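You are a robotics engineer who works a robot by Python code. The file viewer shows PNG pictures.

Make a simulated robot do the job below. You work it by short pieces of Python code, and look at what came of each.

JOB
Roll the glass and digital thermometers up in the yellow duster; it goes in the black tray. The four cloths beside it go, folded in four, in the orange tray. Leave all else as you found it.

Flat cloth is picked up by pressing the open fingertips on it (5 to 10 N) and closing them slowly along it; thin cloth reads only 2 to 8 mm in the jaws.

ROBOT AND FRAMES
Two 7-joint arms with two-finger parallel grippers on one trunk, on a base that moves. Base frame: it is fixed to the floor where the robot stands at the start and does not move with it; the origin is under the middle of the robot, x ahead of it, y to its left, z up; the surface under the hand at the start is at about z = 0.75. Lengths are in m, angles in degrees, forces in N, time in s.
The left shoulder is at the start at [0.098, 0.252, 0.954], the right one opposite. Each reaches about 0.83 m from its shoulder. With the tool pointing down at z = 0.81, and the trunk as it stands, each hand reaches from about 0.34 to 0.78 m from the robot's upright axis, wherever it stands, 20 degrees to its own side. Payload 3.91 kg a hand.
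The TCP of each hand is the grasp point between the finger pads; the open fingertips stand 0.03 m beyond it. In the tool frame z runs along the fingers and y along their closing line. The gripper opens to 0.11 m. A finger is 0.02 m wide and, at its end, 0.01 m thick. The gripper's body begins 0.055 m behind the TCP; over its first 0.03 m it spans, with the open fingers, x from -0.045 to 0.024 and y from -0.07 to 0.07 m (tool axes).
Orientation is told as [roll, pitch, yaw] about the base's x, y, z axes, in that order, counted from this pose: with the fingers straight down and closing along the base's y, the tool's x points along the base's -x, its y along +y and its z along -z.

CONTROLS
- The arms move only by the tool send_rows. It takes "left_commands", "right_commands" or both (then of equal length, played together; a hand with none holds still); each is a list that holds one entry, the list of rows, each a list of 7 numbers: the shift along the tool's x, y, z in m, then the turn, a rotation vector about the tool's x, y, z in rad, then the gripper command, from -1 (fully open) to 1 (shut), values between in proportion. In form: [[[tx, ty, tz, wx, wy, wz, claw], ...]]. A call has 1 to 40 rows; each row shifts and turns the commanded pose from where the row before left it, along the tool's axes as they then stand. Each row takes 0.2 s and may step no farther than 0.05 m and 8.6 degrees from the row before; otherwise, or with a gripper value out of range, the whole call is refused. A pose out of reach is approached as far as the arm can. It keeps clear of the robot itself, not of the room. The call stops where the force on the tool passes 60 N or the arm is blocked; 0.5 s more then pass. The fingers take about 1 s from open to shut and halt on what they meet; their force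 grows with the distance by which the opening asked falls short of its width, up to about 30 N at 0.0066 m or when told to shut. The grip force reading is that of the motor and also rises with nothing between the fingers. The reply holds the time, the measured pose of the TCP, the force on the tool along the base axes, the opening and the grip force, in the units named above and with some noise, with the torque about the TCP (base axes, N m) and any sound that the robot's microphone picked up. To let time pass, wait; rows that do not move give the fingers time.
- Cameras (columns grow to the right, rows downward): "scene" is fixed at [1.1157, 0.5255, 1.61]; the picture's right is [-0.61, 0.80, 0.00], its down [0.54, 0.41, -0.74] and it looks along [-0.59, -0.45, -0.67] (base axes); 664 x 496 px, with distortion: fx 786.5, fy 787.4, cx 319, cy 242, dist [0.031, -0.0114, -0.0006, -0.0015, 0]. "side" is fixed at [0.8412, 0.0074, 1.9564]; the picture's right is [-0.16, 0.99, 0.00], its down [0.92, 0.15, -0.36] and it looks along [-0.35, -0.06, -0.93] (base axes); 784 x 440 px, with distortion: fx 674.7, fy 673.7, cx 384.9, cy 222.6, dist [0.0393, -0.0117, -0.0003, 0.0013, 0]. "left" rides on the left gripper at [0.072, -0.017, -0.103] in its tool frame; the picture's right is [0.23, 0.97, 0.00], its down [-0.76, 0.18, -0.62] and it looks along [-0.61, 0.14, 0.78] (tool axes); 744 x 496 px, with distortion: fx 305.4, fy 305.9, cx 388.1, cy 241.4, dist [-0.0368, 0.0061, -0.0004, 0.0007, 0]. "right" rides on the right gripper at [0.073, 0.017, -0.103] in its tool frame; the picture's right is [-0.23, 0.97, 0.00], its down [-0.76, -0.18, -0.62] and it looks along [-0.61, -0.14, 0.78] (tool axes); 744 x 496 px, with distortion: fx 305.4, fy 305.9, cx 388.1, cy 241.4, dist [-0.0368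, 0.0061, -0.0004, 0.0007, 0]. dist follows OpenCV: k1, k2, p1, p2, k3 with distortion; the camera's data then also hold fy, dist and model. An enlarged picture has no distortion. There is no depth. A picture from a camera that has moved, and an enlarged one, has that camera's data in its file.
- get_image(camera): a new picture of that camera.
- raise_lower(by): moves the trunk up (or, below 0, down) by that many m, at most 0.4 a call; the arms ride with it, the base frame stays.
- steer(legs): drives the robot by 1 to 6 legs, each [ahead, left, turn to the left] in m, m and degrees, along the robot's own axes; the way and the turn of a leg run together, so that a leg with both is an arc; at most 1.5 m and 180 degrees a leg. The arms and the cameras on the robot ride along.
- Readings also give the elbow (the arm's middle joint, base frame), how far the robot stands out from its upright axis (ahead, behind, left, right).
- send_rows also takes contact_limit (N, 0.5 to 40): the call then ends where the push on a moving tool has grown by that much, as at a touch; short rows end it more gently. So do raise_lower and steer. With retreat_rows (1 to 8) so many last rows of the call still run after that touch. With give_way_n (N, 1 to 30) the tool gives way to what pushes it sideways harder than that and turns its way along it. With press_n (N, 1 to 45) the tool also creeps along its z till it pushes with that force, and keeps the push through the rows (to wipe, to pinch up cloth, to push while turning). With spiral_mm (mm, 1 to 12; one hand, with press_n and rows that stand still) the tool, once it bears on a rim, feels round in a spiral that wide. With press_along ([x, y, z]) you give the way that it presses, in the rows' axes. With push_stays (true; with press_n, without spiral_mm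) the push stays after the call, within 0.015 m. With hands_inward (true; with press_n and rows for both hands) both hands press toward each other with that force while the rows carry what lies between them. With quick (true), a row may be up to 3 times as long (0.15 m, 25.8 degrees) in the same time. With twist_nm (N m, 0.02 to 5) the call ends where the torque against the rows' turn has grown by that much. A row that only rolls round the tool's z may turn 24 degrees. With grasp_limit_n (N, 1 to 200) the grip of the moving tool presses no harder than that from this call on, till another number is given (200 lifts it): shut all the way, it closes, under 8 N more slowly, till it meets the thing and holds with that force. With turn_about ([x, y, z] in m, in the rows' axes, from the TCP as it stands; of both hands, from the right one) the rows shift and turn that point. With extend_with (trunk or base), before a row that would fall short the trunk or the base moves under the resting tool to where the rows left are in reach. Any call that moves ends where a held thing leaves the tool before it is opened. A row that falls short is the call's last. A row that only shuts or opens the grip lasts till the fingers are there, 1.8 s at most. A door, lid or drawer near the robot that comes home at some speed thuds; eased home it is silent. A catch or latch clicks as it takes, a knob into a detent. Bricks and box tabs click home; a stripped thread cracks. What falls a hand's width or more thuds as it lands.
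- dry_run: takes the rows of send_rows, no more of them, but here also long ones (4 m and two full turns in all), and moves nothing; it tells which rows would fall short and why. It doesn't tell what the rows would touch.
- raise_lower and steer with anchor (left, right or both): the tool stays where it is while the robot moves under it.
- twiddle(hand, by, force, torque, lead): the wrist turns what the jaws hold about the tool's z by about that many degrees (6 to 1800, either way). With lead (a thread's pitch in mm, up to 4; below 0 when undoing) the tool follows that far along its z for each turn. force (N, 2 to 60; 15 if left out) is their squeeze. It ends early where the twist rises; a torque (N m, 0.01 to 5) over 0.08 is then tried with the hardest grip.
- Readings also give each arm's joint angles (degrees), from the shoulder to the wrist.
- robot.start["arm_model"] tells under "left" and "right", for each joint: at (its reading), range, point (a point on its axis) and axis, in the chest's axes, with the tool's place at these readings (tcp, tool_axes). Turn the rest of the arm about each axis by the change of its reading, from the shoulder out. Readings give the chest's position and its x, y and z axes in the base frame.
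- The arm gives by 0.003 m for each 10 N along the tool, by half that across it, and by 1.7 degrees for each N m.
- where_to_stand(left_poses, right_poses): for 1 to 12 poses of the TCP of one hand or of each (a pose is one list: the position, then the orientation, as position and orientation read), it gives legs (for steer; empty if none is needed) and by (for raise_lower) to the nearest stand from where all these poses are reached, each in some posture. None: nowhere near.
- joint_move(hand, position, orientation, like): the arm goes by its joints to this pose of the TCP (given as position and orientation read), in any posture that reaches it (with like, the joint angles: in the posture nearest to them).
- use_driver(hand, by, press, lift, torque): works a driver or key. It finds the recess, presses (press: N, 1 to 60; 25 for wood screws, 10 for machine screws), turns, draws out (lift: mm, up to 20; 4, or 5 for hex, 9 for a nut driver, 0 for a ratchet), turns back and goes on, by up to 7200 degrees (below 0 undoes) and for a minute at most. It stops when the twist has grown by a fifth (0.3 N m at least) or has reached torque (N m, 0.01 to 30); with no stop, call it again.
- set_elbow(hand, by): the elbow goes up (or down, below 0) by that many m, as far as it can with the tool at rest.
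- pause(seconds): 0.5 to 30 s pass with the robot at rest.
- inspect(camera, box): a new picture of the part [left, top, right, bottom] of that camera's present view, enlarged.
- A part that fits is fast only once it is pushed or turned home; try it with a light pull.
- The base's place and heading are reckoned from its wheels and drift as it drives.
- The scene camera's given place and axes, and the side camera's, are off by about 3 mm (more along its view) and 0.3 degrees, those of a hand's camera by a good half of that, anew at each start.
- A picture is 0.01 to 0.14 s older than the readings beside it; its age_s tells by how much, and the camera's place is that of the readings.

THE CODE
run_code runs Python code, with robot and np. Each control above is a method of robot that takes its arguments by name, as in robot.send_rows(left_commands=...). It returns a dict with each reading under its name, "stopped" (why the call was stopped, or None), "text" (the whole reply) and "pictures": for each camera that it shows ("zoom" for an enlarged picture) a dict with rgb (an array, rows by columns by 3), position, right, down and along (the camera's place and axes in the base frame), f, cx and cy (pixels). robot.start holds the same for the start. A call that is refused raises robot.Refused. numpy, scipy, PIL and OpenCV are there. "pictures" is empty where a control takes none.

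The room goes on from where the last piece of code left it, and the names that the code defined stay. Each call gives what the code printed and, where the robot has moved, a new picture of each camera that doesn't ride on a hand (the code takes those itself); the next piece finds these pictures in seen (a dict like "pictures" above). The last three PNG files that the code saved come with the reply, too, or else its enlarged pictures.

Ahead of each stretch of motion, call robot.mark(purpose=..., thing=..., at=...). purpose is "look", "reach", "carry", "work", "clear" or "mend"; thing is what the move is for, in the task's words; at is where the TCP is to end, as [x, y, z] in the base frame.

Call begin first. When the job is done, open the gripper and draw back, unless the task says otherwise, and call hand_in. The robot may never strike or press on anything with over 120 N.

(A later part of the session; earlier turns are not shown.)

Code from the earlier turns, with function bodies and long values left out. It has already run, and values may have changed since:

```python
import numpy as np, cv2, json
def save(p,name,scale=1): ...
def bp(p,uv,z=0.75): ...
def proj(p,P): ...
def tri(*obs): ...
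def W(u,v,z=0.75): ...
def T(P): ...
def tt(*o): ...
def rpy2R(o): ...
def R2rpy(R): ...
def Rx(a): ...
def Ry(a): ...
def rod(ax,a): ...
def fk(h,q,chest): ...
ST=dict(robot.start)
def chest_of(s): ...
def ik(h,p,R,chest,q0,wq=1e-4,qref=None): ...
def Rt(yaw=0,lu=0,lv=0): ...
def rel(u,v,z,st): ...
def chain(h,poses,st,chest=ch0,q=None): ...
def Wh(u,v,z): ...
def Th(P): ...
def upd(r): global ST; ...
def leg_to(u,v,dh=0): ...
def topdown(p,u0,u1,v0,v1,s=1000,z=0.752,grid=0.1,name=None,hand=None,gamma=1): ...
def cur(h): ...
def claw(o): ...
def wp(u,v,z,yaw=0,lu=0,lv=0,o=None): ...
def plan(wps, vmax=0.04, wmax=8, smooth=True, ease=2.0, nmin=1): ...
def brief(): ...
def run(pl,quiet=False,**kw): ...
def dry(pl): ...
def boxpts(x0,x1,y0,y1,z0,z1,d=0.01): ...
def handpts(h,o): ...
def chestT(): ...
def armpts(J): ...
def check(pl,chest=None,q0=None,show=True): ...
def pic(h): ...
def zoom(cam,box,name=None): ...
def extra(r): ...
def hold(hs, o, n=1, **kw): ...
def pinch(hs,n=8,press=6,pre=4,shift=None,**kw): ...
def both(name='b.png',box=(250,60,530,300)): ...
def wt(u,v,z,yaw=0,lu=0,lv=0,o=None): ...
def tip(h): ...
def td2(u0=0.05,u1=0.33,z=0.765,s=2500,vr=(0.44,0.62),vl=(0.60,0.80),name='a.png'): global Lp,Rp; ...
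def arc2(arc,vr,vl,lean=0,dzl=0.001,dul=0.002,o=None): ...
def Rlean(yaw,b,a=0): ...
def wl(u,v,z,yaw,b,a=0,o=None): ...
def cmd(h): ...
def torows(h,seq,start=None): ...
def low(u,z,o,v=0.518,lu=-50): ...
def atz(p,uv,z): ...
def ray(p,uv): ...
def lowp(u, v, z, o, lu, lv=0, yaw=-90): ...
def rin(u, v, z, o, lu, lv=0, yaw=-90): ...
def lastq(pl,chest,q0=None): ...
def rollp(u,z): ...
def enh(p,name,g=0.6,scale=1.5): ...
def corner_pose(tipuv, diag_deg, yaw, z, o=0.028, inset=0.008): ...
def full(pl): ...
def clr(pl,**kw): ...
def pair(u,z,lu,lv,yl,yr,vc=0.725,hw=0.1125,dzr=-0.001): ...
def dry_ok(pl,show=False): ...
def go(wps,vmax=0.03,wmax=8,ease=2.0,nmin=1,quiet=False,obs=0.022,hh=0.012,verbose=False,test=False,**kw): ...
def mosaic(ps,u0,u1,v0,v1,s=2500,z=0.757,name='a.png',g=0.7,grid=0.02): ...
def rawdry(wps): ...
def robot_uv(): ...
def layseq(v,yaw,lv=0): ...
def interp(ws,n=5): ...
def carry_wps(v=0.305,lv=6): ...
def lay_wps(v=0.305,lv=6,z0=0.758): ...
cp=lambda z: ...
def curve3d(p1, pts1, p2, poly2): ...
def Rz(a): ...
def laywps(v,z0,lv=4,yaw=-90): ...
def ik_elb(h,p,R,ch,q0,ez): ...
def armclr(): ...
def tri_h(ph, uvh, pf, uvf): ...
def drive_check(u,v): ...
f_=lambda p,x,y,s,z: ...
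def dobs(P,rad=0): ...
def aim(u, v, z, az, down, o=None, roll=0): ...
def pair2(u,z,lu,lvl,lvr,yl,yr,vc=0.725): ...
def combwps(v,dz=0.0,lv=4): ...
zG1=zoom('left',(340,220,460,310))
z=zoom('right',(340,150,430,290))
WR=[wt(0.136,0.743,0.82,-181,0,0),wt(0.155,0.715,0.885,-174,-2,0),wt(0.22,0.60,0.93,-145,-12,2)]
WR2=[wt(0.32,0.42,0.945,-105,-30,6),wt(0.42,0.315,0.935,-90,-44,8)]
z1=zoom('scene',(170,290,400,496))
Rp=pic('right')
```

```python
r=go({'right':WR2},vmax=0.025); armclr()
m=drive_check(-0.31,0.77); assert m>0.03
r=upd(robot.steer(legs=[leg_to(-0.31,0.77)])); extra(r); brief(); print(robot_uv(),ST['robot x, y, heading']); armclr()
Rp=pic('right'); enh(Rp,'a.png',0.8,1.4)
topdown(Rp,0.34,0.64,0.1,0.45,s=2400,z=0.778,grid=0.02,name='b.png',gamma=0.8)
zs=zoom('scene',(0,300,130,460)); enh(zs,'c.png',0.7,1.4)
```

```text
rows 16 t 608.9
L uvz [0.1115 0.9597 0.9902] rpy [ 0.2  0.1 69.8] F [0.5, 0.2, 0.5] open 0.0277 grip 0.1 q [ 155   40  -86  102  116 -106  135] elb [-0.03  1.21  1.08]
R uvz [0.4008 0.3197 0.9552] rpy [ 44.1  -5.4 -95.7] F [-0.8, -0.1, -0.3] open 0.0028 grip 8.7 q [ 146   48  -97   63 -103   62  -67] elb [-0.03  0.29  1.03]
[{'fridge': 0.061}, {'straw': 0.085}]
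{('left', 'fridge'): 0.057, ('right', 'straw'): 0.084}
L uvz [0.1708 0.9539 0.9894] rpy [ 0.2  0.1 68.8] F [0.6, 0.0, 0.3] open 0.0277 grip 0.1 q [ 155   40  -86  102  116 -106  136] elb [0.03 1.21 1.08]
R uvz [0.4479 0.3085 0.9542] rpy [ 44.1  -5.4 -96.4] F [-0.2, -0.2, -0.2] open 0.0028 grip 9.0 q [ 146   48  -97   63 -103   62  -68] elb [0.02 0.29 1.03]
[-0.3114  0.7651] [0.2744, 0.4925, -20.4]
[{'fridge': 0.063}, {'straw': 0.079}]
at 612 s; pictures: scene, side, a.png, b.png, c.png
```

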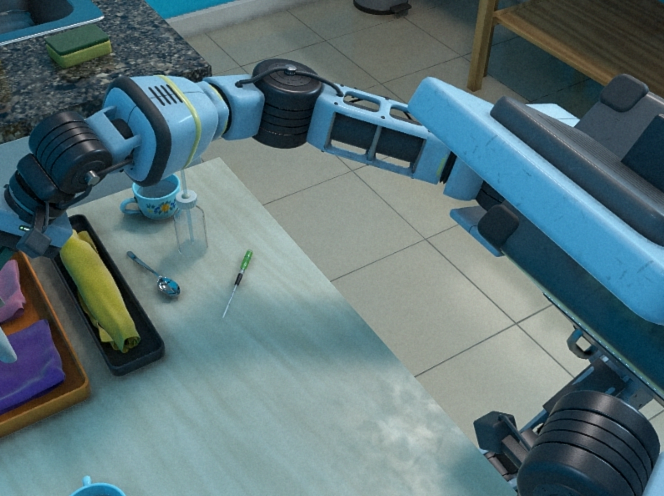

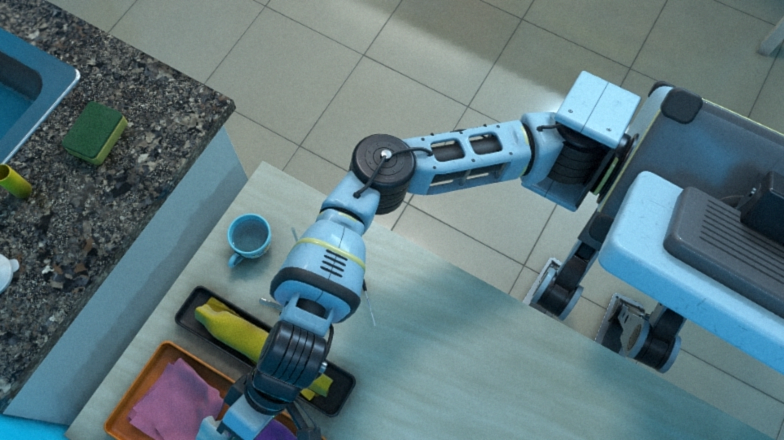

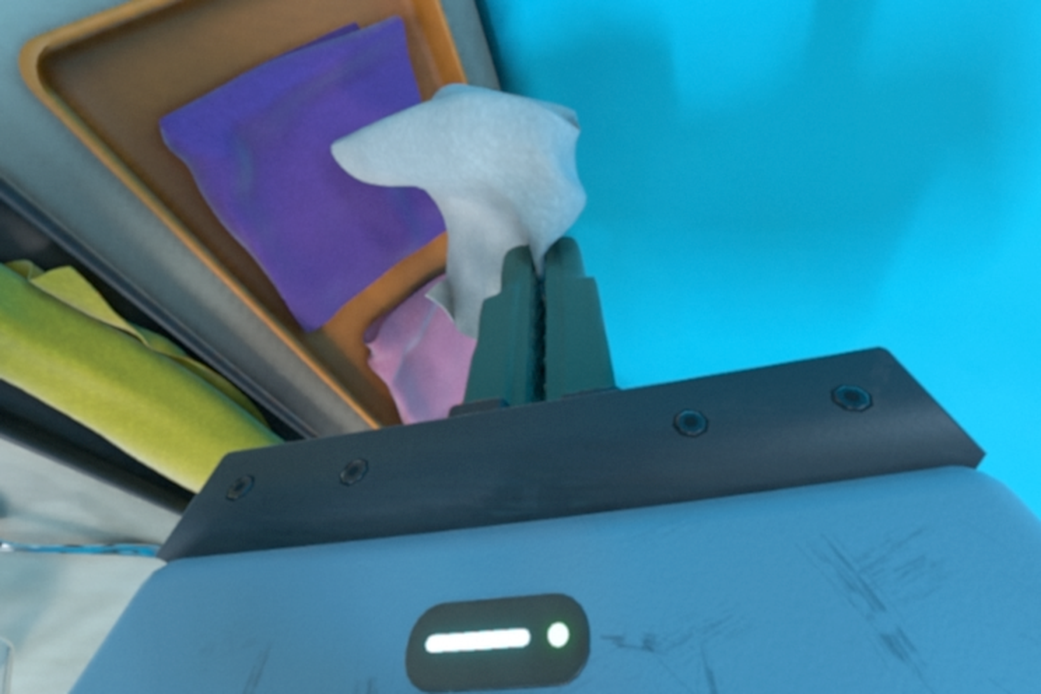

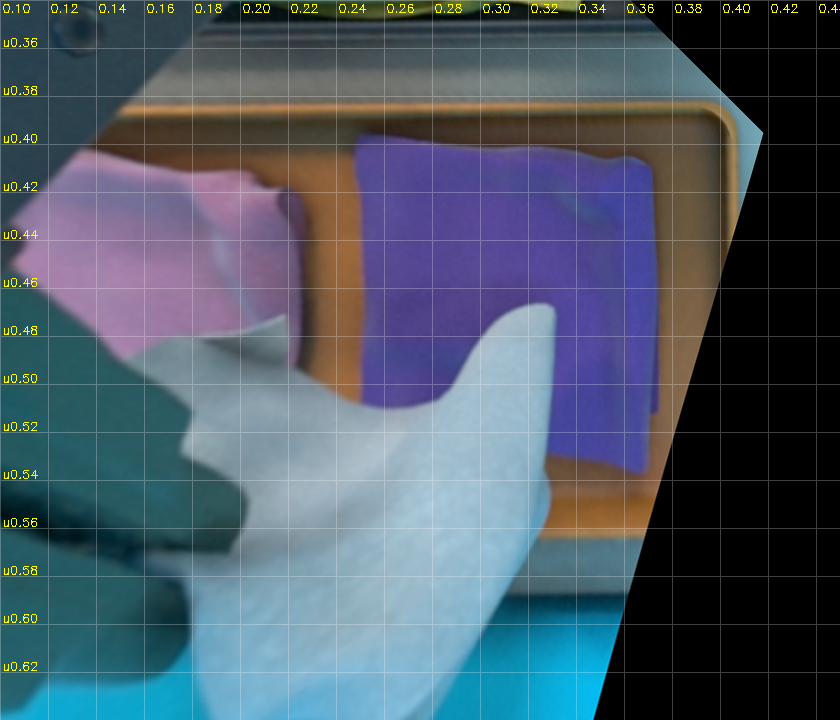

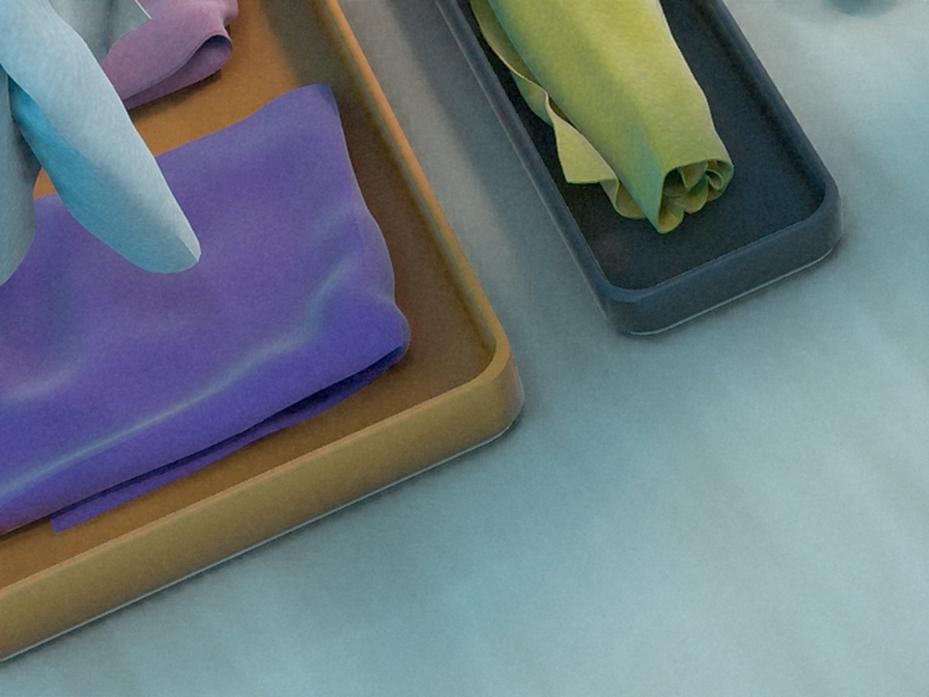

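```python
v_=0.31
W3=[wt(0.52,v_,0.922,-88,-53,8,0),wt(0.572,v_,0.91,-86,-61,8,0)]
pl=go({'right':W3+combwps(v_,0.012,8)[2:]},vmax=0.02,test=True)
r=go({'right':W3},vmax=0.018); armclr()
z2=zoom('right',(160,20,440,280)); enh(z2,'a.png',0.8,1.3)
Rp=pic('right'); enh(Rp,'b.png',0.8,1.4)
```

```text
right hand {} arm {'straw': 0.053} zmin 0.783 ikerr 0.0000 qmin [ 132.   34. -102.   37. -112.   32.  -76.] qmax [ 146.   51.  -95.   72. -104.   61.  -59.]
left hand {} arm {'fridge': 0.062} zmin 0.959 ikerr 0.0000 qmin [ 155.   40.  -86.  102.  116. -106.  135.] qmax [ 155.   40.  -86.  102.  116. -106.  135.]
hand-hand 0.479

dry 17 every row is in reach

rows 8 t 614.1
L uvz [0.1705 0.954  0.9899] rpy [ 0.2  0.1 68.8] F [0.5, 0.1, 0.3] open 0.0277 grip 0.1 q [ 155   40  -86  102  116 -106  136] elb [0.03 1.21 1.08]
R uvz [0.546  0.3149 0.9249] rpy [ 61.1  -7.4 -95.2] F [-0.5, 0.1, -0.3] open 0.0028 grip 8.8 q [ 135   35  -94   39 -107   36  -75] elb [0.07 0.35 0.99]
[{'fridge': 0.063}, {'straw': 0.097}]
at 615 s; pictures: scene, side, a.png, b.png
```

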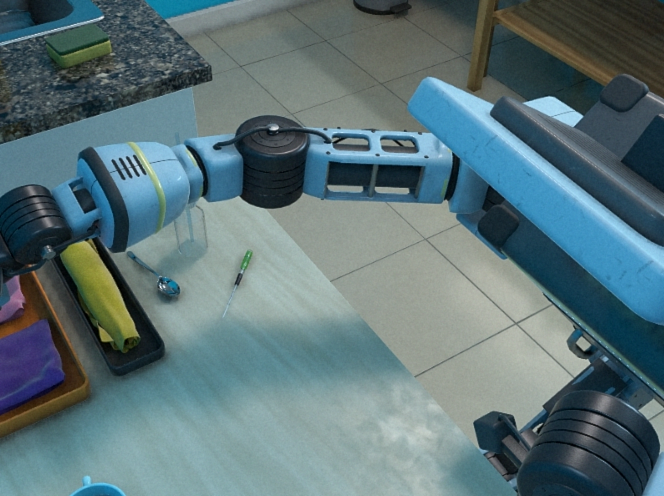

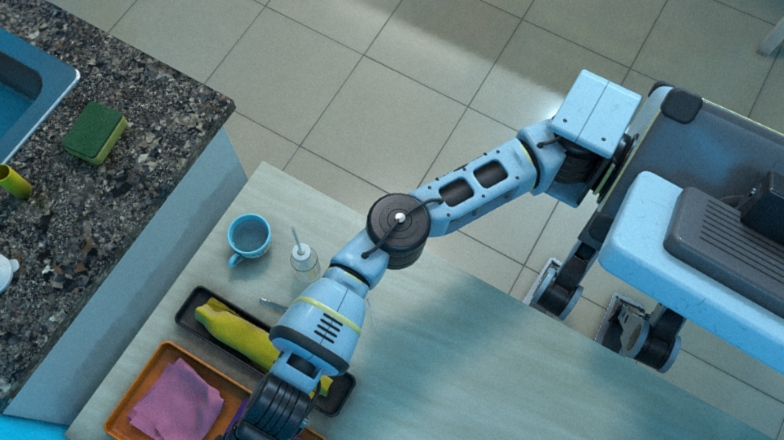

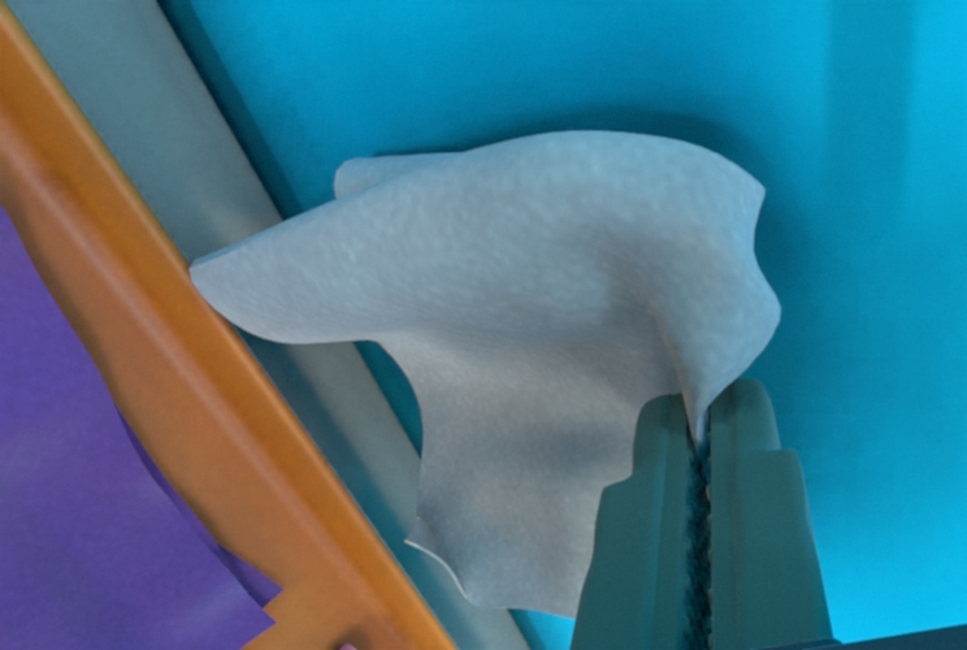

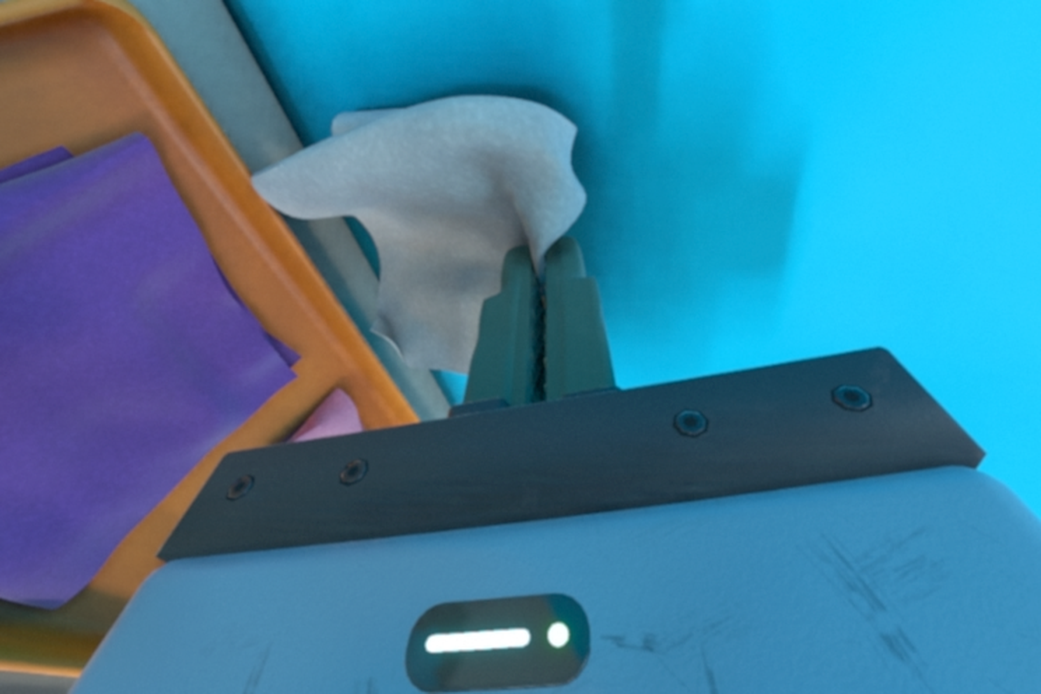

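```python
tp=tip('right'); print(tp)
for px in [(192,268),(300,343),(420,420),(408,542),(470,600),(338,175)]:
    print(px,[(f_(z2,*px,1.3,z).round(3).tolist(),round(float(np.linalg.norm(f_(z2,*px,1.3,z)-tp)),3)) for z in (0.785,0.80,0.815,0.83)])
print('rim outer',[f_(z2,x,y,1.3,0.778) for x,y in [(5,0),(240,335),(455,648)]])
print('table back',[f_(z2,x,y,1.3,0.754) for x,y in [(157,0),(283,218),(528,648)]])
```

```text
[0.572  0.3107 0.9105]
(192, 268) [([0.559, 0.342, 0.785], 0.13), ([0.552, 0.347, 0.8], 0.118), ([0.545, 0.352, 0.815], 0.107), ([0.538, 0.356, 0.83], 0.098)]
(300, 343) [([0.572, 0.314, 0.785], 0.126), ([0.564, 0.321, 0.8], 0.111), ([0.556, 0.328, 0.815], 0.098), ([0.548, 0.335, 0.83], 0.087)]
(420, 420) [([0.593, 0.273, 0.785], 0.133), ([0.584, 0.283, 0.8], 0.115), ([0.574, 0.293, 0.815], 0.097), ([0.565, 0.303, 0.83], 0.081)]
(408, 542) [([0.567, 0.241, 0.785], 0.144), ([0.56, 0.254, 0.8], 0.125), ([0.552, 0.266, 0.815], 0.107), ([0.545, 0.278, 0.83], 0.091)]
(470, 600) [([0.575, 0.2, 0.785], 0.167), ([0.567, 0.216, 0.8], 0.146), ([0.559, 0.232, 0.815], 0.125), ([0.551, 0.247, 0.83], 0.105)]
(338, 175) [([0.607, 0.344, 0.785], 0.134), ([0.596, 0.349, 0.8], 0.119), ([0.586, 0.353, 0.815], 0.105), ([0.575, 0.358, 0.83], 0.093)]
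rim outer [array([0.5614, 0.3935, 0.778 ]), array([0.5624, 0.3214, 0.778 ]), array([0.5627, 0.1819, 0.778 ])]
table back [array([0.6036, 0.3852, 0.754 ]), array([0.6043, 0.3321, 0.754 ]), array([0.6053, 0.1141, 0.754 ])]
at 615 s; pictures: none, as the robot has not moved
```

```python
r=go({'right':[wt(0.585,v_,0.898,-91,-63,8,0),wt(0.586,v_,0.868,-92,-63,8,0)]},vmax=0.010,ease=1.5,verbose=True); armclr()
z2=zoom('right',(140,20,440,290)); enh(z2,'a.png',0.8,1.3)
```

```text
right hand {} arm {} zmin 0.855 ikerr 0.0000 qmin [ 130.   32.  -93.   33. -107.   29.  -76.] qmax [ 135.   34.  -92.   38. -105.   35.  -71.]
left hand {} arm {'fridge': 0.063} zmin 0.960 ikerr 0.0000 qmin [ 155.   40.  -86.  102.  116. -106.  135.] qmax [ 155.   40.  -86.  102.  116. -106.  135.]
hand-hand 0.520

rows 7 t 616.5
L uvz [0.1706 0.9541 0.9898] rpy [ 0.2  0.1 68.8] F [0.6, 0.2, 0.4] open 0.0277 grip 0.0 q [ 155   40  -86  102  116 -106  136] elb [0.03 1.21 1.08]
R uvz [0.5588 0.3141 0.8811] rpy [ 63.3  -2.  -97.6] F [-0.6, -0.3, -0.1] open 0.0028 grip 9.1 q [ 130   32  -92   34 -107   29  -71] elb [0.08 0.36 0.96]
[{'fridge': 0.063}, {}]
at 616 s; pictures: scene, side, a.png
```

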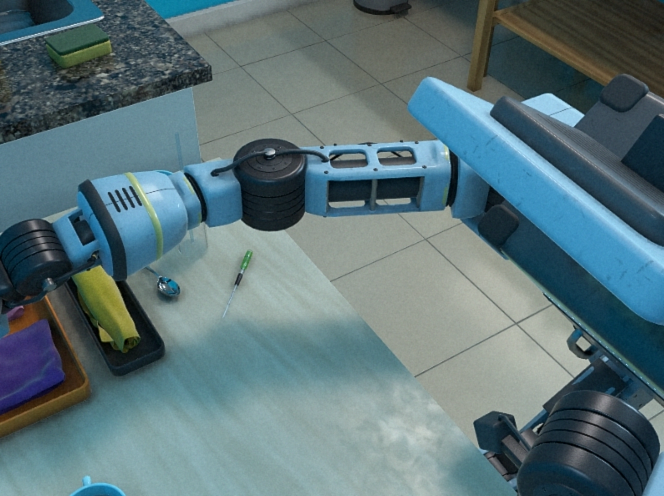

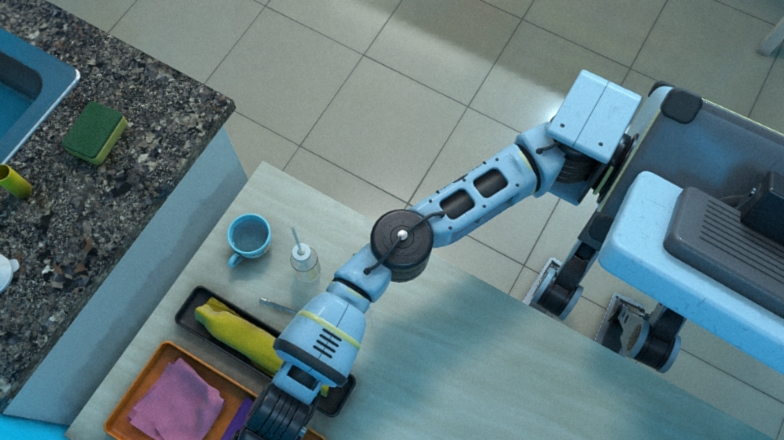

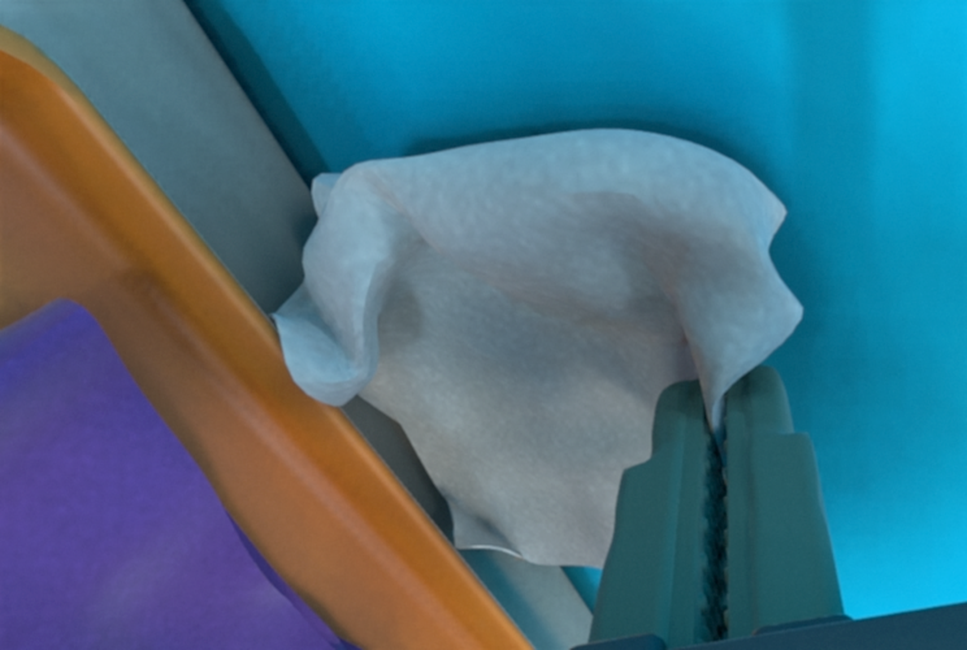

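```python
r=go({'right':[wt(0.568,v_,0.872,-92,-61,8,0),wt(0.535,v_,0.862,-92,-56,7,0)]},vmax=0.010,ease=1.5,verbose=True); armclr()
z2=zoom('right',(160,0,460,290)); enh(z2,'a.png',0.8,1.3)
```

```text
right hand {} arm {'straw': 0.069} zmin 0.853 ikerr 0.0000 qmin [ 131.   33.  -96.   36. -112.   30.  -70.] qmax [ 134.   44.  -93.   55. -108.   39.  -61.]
left hand {} arm {'fridge': 0.062} zmin 0.960 ikerr 0.0000 qmin [ 155.   40.  -86.  102.  116. -106.  135.] qmax [ 155.   40.  -86.  102.  116. -106.  135.]
hand-hand 0.513

rows 7 t 618.9
L uvz [0.1706 0.9541 0.9898] rpy [ 0.2  0.1 68.8] F [0.4, 0.3, 0.4] open 0.0277 grip 0.1 q [ 155   40  -86  102  116 -106  136] elb [0.03 1.21 1.08]
R uvz [0.5106 0.3138 0.8799] rpy [ 56.3  -1.9 -97.1] F [-0.3, -0.2, -0.2] open 0.0028 grip 8.7 q [ 134   44  -95   55 -112   39  -61] elb [0.05 0.31 0.98]
[{'fridge': 0.063}, {'straw': 0.069}]
at 619 s; pictures: scene, side, a.png
```

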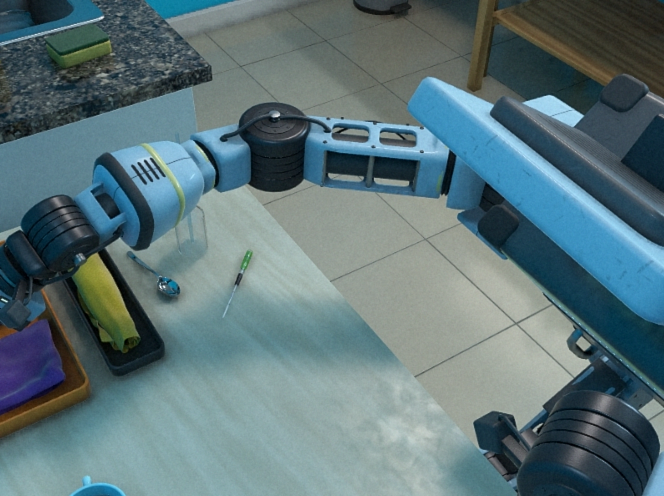

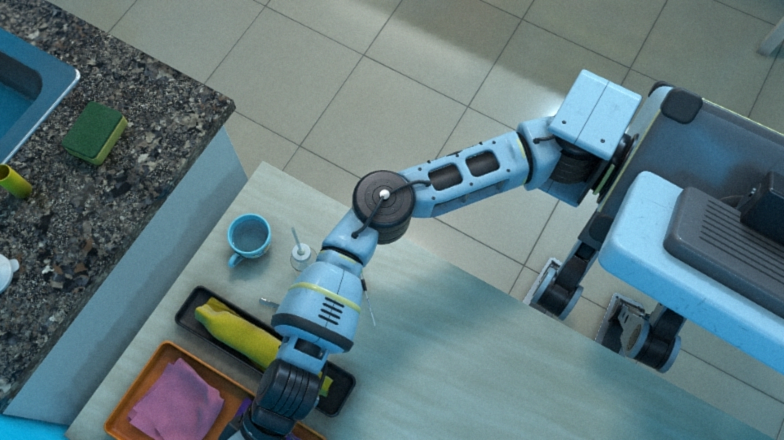

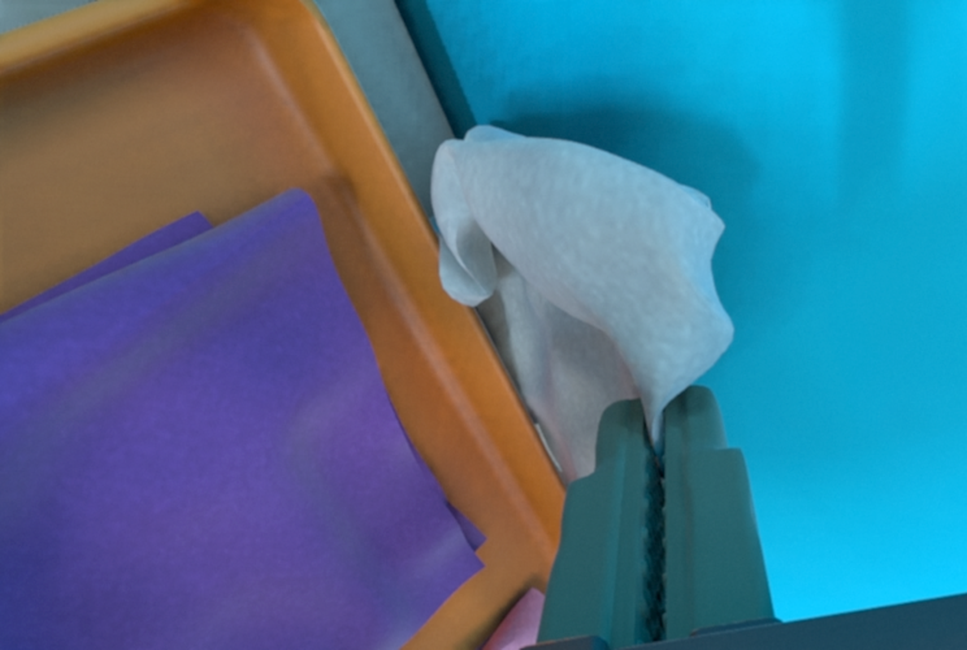

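```python
r=go({'right':[wt(0.50,v_,0.857,-91,-50,7,0),wt(0.468,v_,0.842,-90,-44,8,0)]},vmax=0.010,ease=1.5,verbose=True); armclr()
z2=zoom('right',(220,0,520,290)); enh(z2,'a.png',0.8,1.3)
zs=zoom('scene',(0,300,130,460)); enh(zs,'b.png',0.7,1.2)
```

```text
right hand {} arm {'straw': 0.05} zmin 0.834 ikerr 0.0000 qmin [ 134.   44.  -98.   56. -112.   40.  -61.] qmax [ 137.   51.  -95.   70. -110.   54.  -61.]
left hand {} arm {'fridge': 0.062} zmin 0.960 ikerr 0.0000 qmin [ 155.   40.  -86.  102.  116. -106.  135.] qmax [ 155.   40.  -86.  102.  116. -106.  135.]
hand-hand 0.490

rows 9 t 621.1
L uvz [0.1706 0.9541 0.9898] rpy [ 0.2  0.1 68.8] F [0.5, 0.2, 0.4] open 0.0277 grip 0.1 q [ 155   40  -86  102  116 -106  135] elb [0.03 1.21 1.08]
R uvz [0.4473 0.314  0.8636] rpy [ 44.2  -6.  -95.8] F [-0.4, -0.3, -0.2] open 0.0028 grip 9.4 q [ 138   51  -99   70 -109   53  -60] elb [0.02 0.28 0.99]
[{'fridge': 0.062}, {'straw': 0.051}]
at 621 s; pictures: scene, side, a.png, b.png
```

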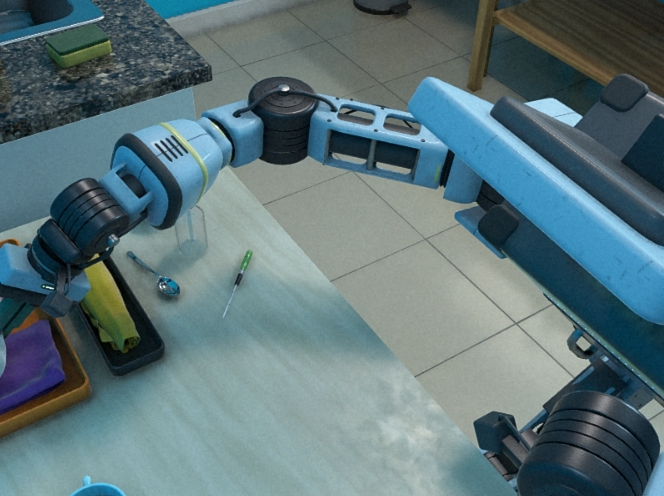

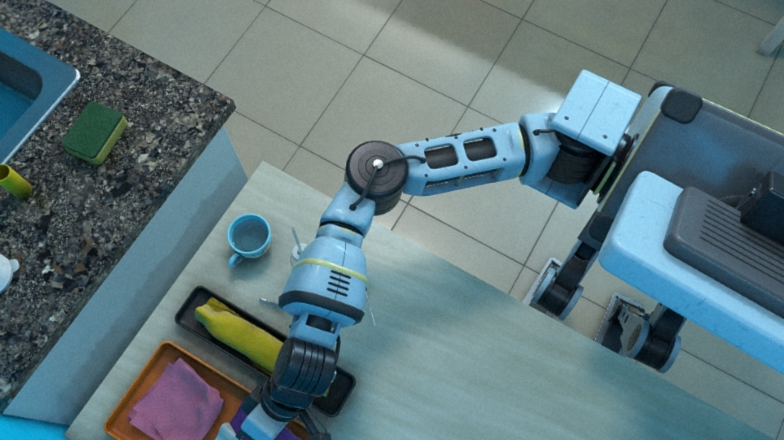

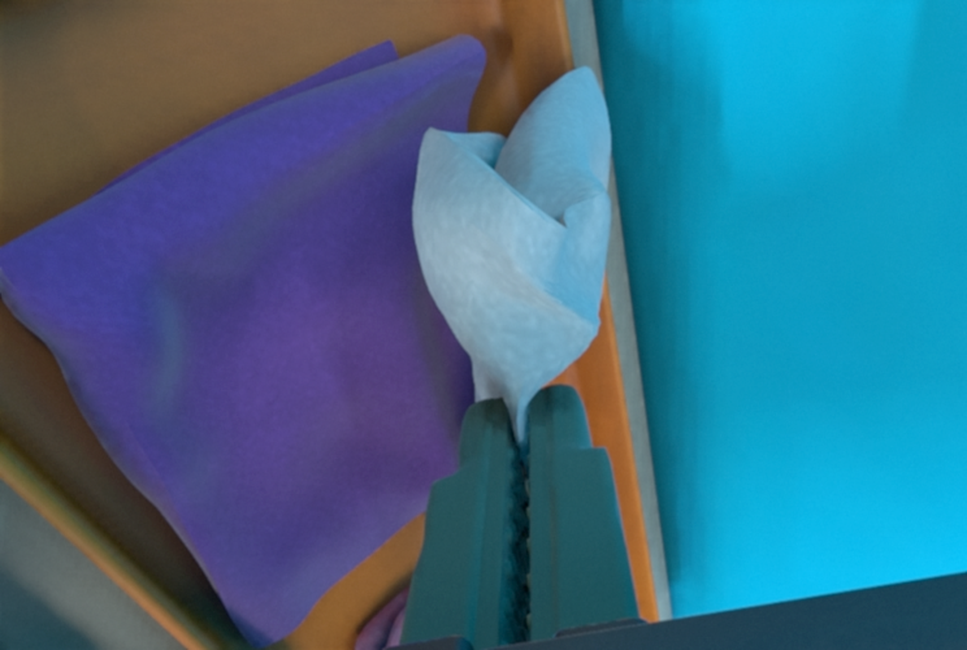

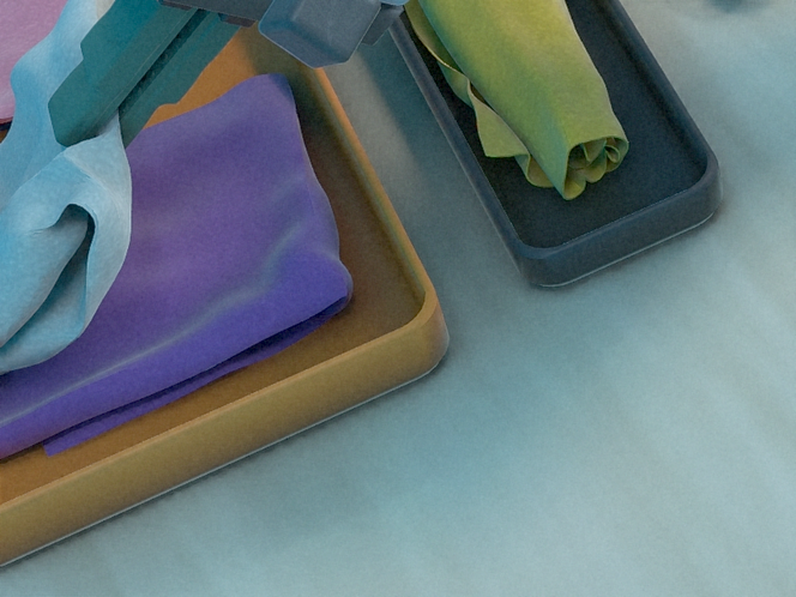

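```python
r=go({'right':[wt(0.448,v_,0.82,-90,-39,8,0),wt(0.435,v_,0.80,-90,-35,9,0),wt(0.430,v_,0.789,-90,-33,10,0)]},vmax=0.010,ease=1.5,verbose=True); armclr()
z2=zoom('right',(260,0,580,290)); enh(z2,'a.png',0.8,1.3)
zs=zoom('scene',(0,300,130,460)); enh(zs,'b.png',0.7,1.2)
z1=zoom('side',(170,370,330,440)); enh(z1,'c.png',0.7,1.2)
```

```text
right hand {} arm {'straw': 0.047} zmin 0.782 ikerr 0.0000 qmin [ 137.   51. -102.   70. -109.   54.  -61.] qmax [ 138.   52.  -99.   73. -107.   61.  -60.]
left hand {} arm {'fridge': 0.062} zmin 0.960 ikerr 0.0000 qmin [ 155.   40.  -86.  102.  116. -106.  135.] qmax [ 155.   40.  -86.  102.  116. -106.  135.]
hand-hand 0.489

rows 8 t 623.0
L uvz [0.1705 0.9539 0.9899] rpy [ 0.2  0.1 68.8] F [0.6, 0.2, 0.4] open 0.0277 grip 0.1 q [ 155   40  -86  102  116 -106  135] elb [0.03 1.21 1.08]
R uvz [0.4137 0.3147 0.8137] rpy [ 33.5  -8.2 -95.4] F [-0.3, -0.4, -0.2] open 0.0028 grip 9.3 q [ 136   52 -101   72 -107   61  -61] elb [0.01 0.27 0.98]
[{'fridge': 0.063}, {'straw': 0.05, 'cap': 0.088, 'bottle': 0.098, 'mug': 0.093}]
at 623 s; pictures: scene, side, a.png, b.png, c.png
```

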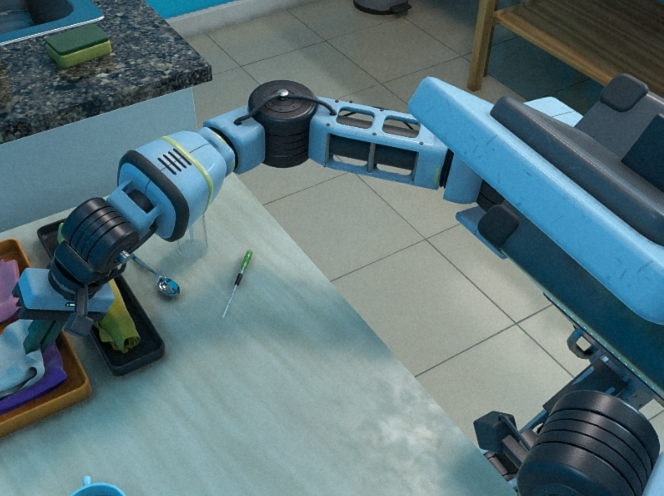

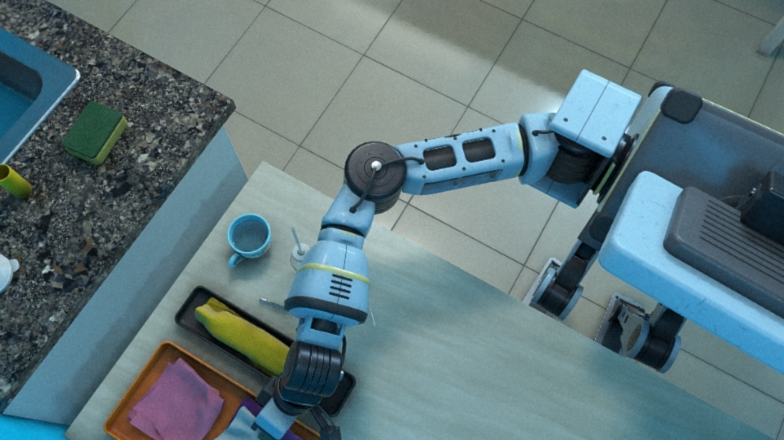

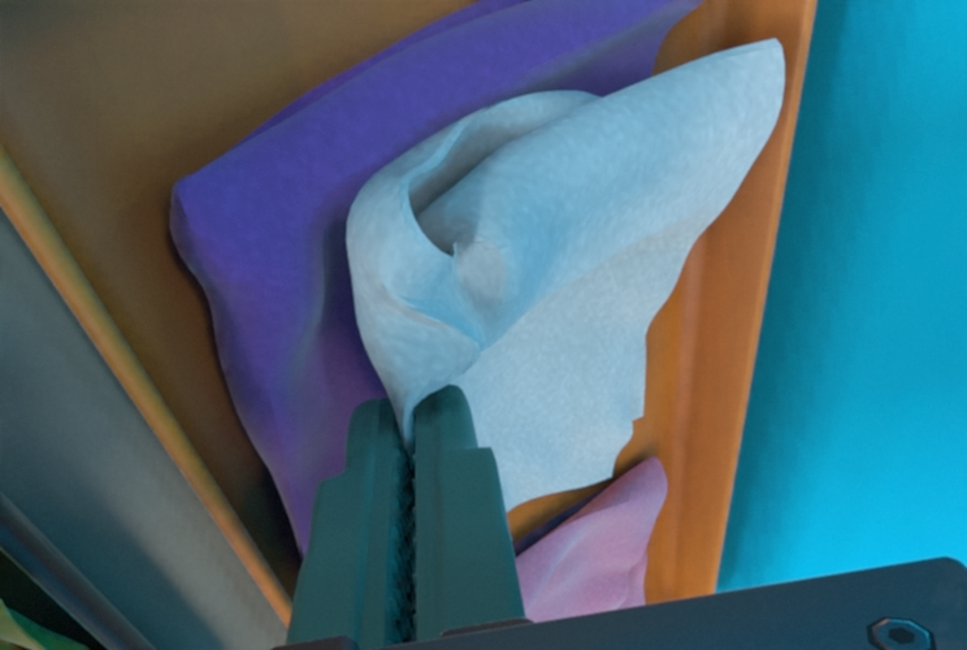

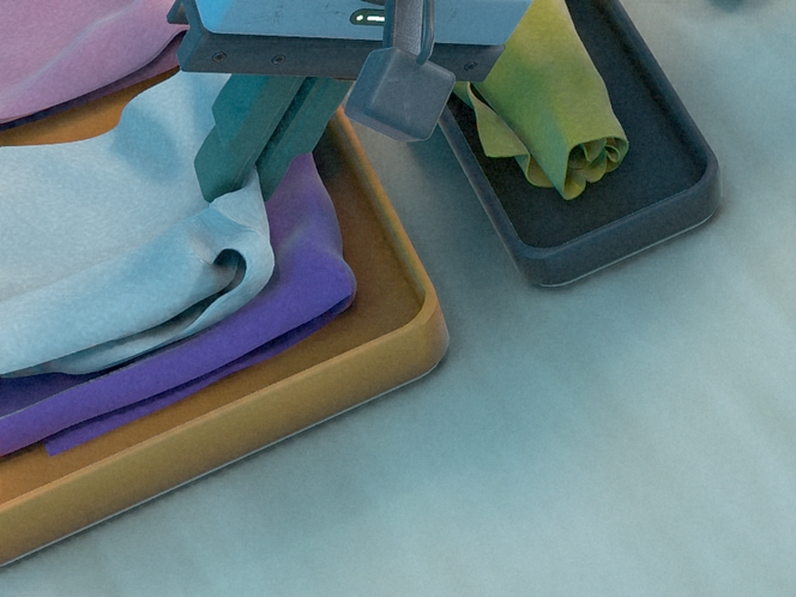

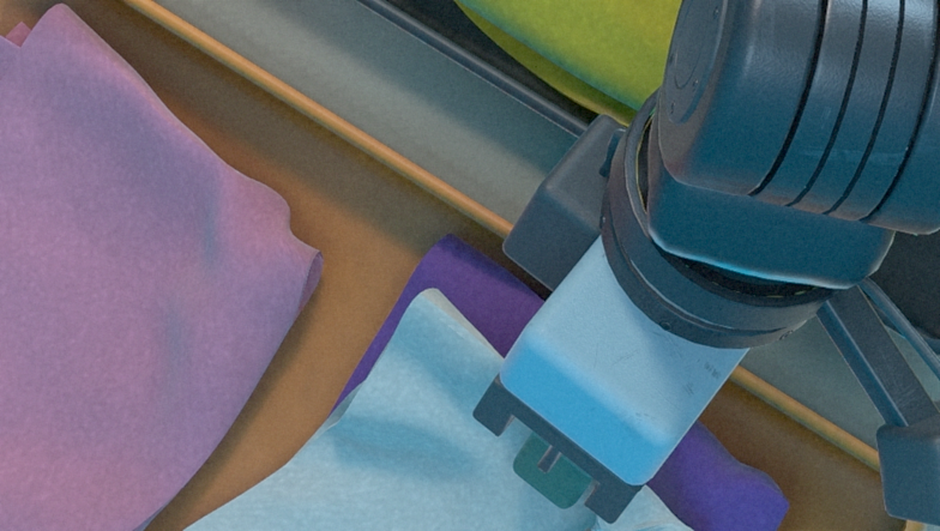

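```python
for nm,px in dict(topleft=(778,42),lowleft=(600,95),lowleft2=(520,95),right1=(643,418),right2=(612,478),purp=(700,5),pink=(655,458),nearleft=(350,215)).items():
    print(nm,[f_(z2,*px,1.3,z).round(3).tolist() for z in (0.765,0.775,0.785,0.795,0.805)])
Rp=pic('right'); topdown(Rp,0.38,0.6,0.18,0.42,s=3000,z=0.78,grid=0.02,name='a.png',gamma=0.9)
```

```text
topleft [[0.581, 0.336, 0.765], [0.566, 0.342, 0.775], [0.551, 0.347, 0.785], [0.536, 0.352, 0.795], [0.52, 0.357, 0.805]]
lowleft [[0.514, 0.347, 0.765], [0.504, 0.351, 0.775], [0.494, 0.355, 0.785], [0.484, 0.36, 0.795], [0.473, 0.364, 0.805]]
lowleft2 [[0.49, 0.355, 0.765], [0.481, 0.359, 0.775], [0.473, 0.362, 0.785], [0.465, 0.366, 0.795], [0.456, 0.37, 0.805]]
right1 [[0.533, 0.235, 0.765], [0.522, 0.248, 0.775], [0.51, 0.261, 0.785], [0.498, 0.273, 0.795], [0.487, 0.286, 0.805]]
right2 [[0.517, 0.216, 0.765], [0.507, 0.23, 0.775], [0.497, 0.244, 0.785], [0.486, 0.259, 0.795], [0.476, 0.273, 0.805]]
purp [[0.548, 0.354, 0.765], [0.535, 0.358, 0.775], [0.522, 0.362, 0.785], [0.51, 0.366, 0.795], [0.497, 0.37, 0.805]]
pink [[0.541, 0.209, 0.765], [0.529, 0.224, 0.775], [0.517, 0.239, 0.785], [0.505, 0.254, 0.795], [0.492, 0.268, 0.805]]
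nearleft [[0.442, 0.349, 0.765], [0.437, 0.353, 0.775], [0.432, 0.358, 0.785], [0.428, 0.362, 0.795], [0.423, 0.366, 0.805]]
at 623 s; pictures: a.png
```

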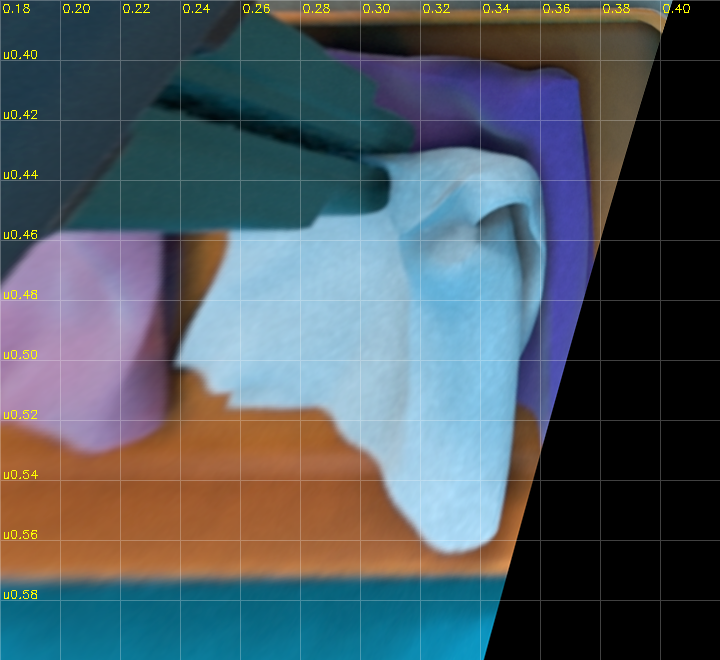

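```python
r=go({'right':[wt(0.419,v_+0.004,0.787,-90,-33,10,0)]},vmax=0.008,ease=1,quiet=True)
robot.mark(purpose='clear',thing='pale cloth',at=list(map(float,Wh(0.38,0.345,0.93))))
r=go({'right':[wt(0.415,v_+0.004,0.790,-90,-33,10,0.022)]},vmax=0.01,ease=0,nmin=3,quiet=True)
r=go({'right':[wt(0.400,v_+0.004,0.802,-90,-32,10,0.022),wt(0.390,v_+0.008,0.838,-90,-30,9,0.024),wt(0.395,v_+0.03,0.905,-90,-28,6,0.028)]},vmax=0.018,ease=2,verbose=True); armclr()
z2=zoom('right',(280,0,540,220)); enh(z2,'a.png',0.8,1.3)
zs=zoom('scene',(0,300,130,460)); enh(zs,'b.png',0.7,1.2)
topdown(z2,0.37,0.6,0.18,0.42,s=3000,z=0.78,grid=0.02,name='c.png',gamma=0.9)
```

```text
right hand {} arm {'straw': 0.045} zmin 0.779 ikerr 0.0000 qmin [ 137.   51. -101.   74. -109.   63.  -66.] qmax [148.  57. -96.  81. -97.  79. -57.]
left hand {} arm {'fridge': 0.062} zmin 0.960 ikerr 0.0000 qmin [ 155.   40.  -86.  102.  116. -106.  135.] qmax [ 155.   40.  -86.  102.  116. -106.  135.]
hand-hand 0.433

rows 10 t 627.5
L uvz [0.1705 0.954  0.9898] rpy [ 0.2  0.1 68.8] F [0.5, 0.3, 0.3] open 0.0277 grip 0.1 q [ 156   40  -86  102  116 -106  136] elb [0.03 1.21 1.08]
R uvz [0.3806 0.343  0.9315] rpy [ 28.1  -5.4 -92.6] F [-0.7, -0.3, -0.1] open 0.028 grip 0.1 q [148  51 -97  74 -97  79 -66] elb [0.   0.27 1.03]
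[{'fridge': 0.063}, {'straw': 0.086}]
at 628 s; pictures: scene, side, a.png, b.png, c.png
```

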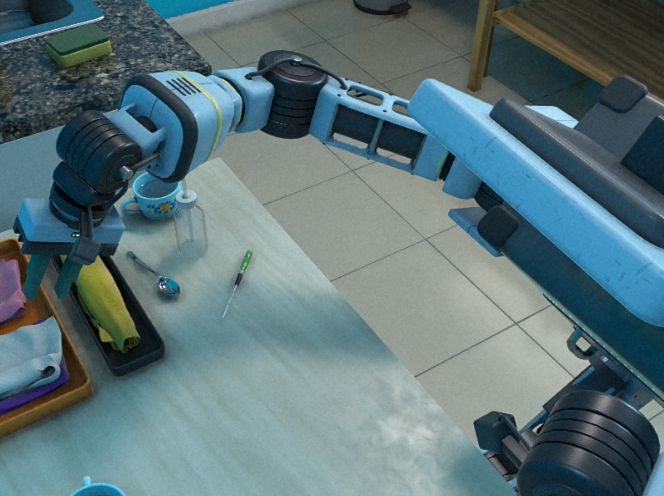

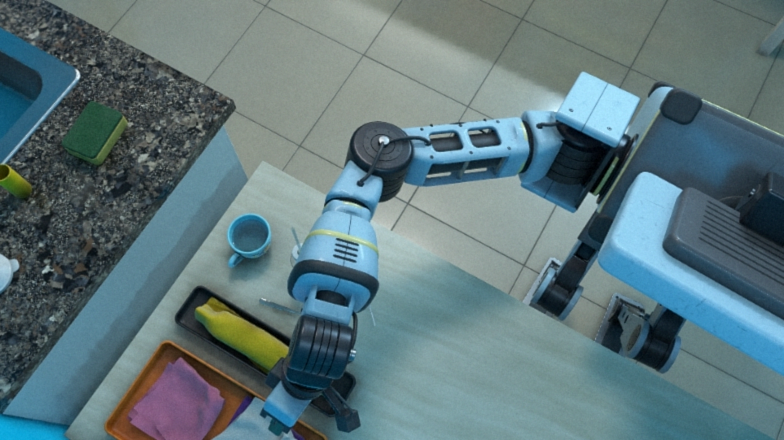

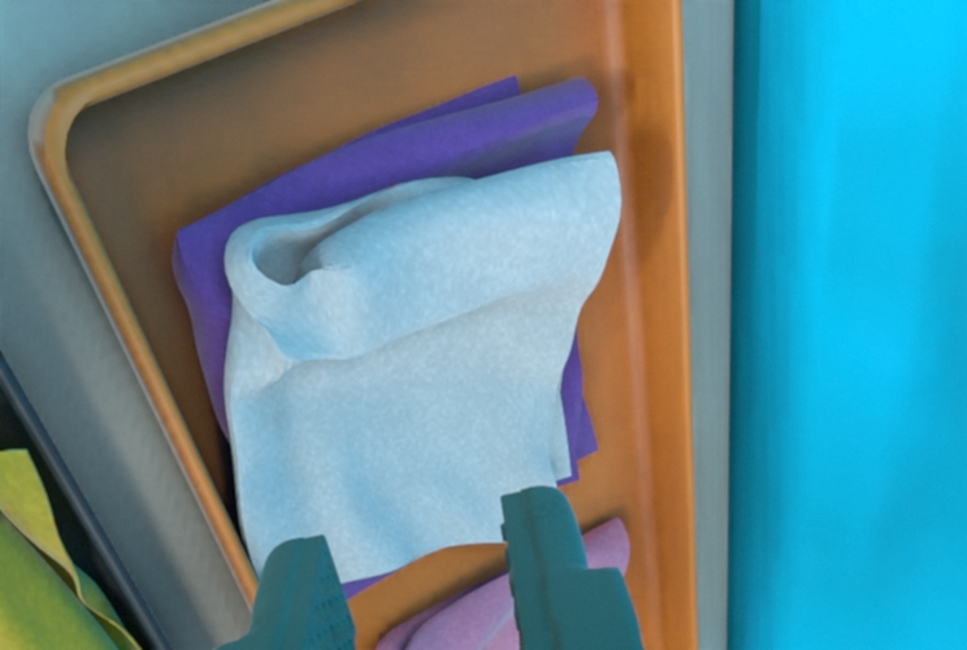

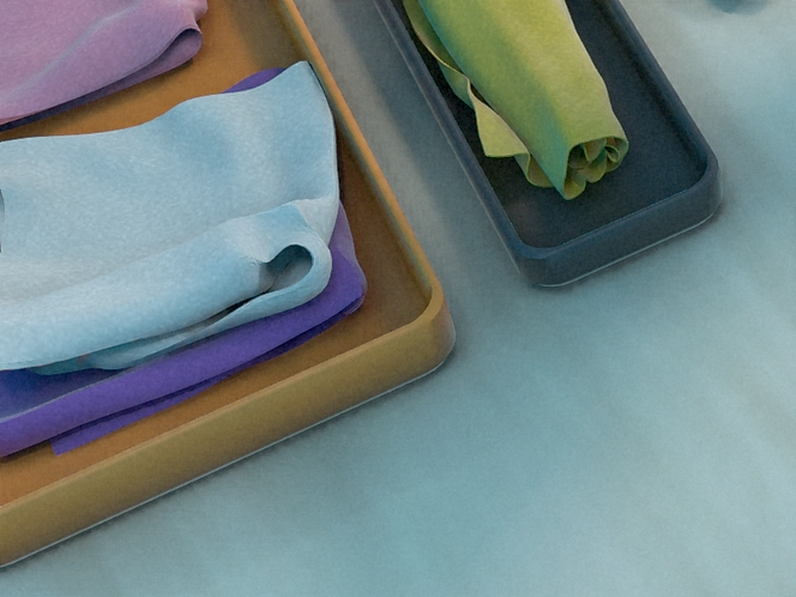

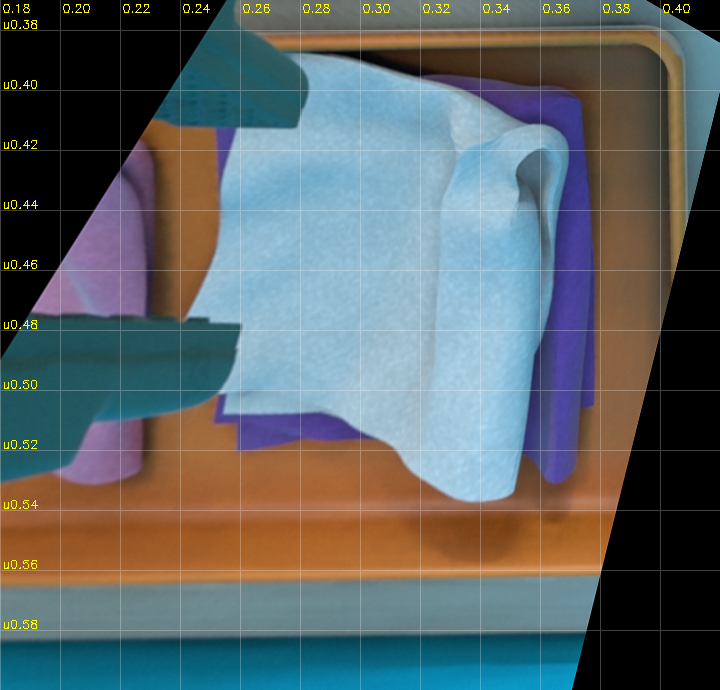

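```python
za=zoom('right',(320,40,470,150)); enh(za,'a.png',0.9,1.3)
zb=zoom('scene',(0,345,80,410)); enh(zb,'b.png',0.8,1.3)
```

```text
at 628 s; pictures: a.png, b.png
```

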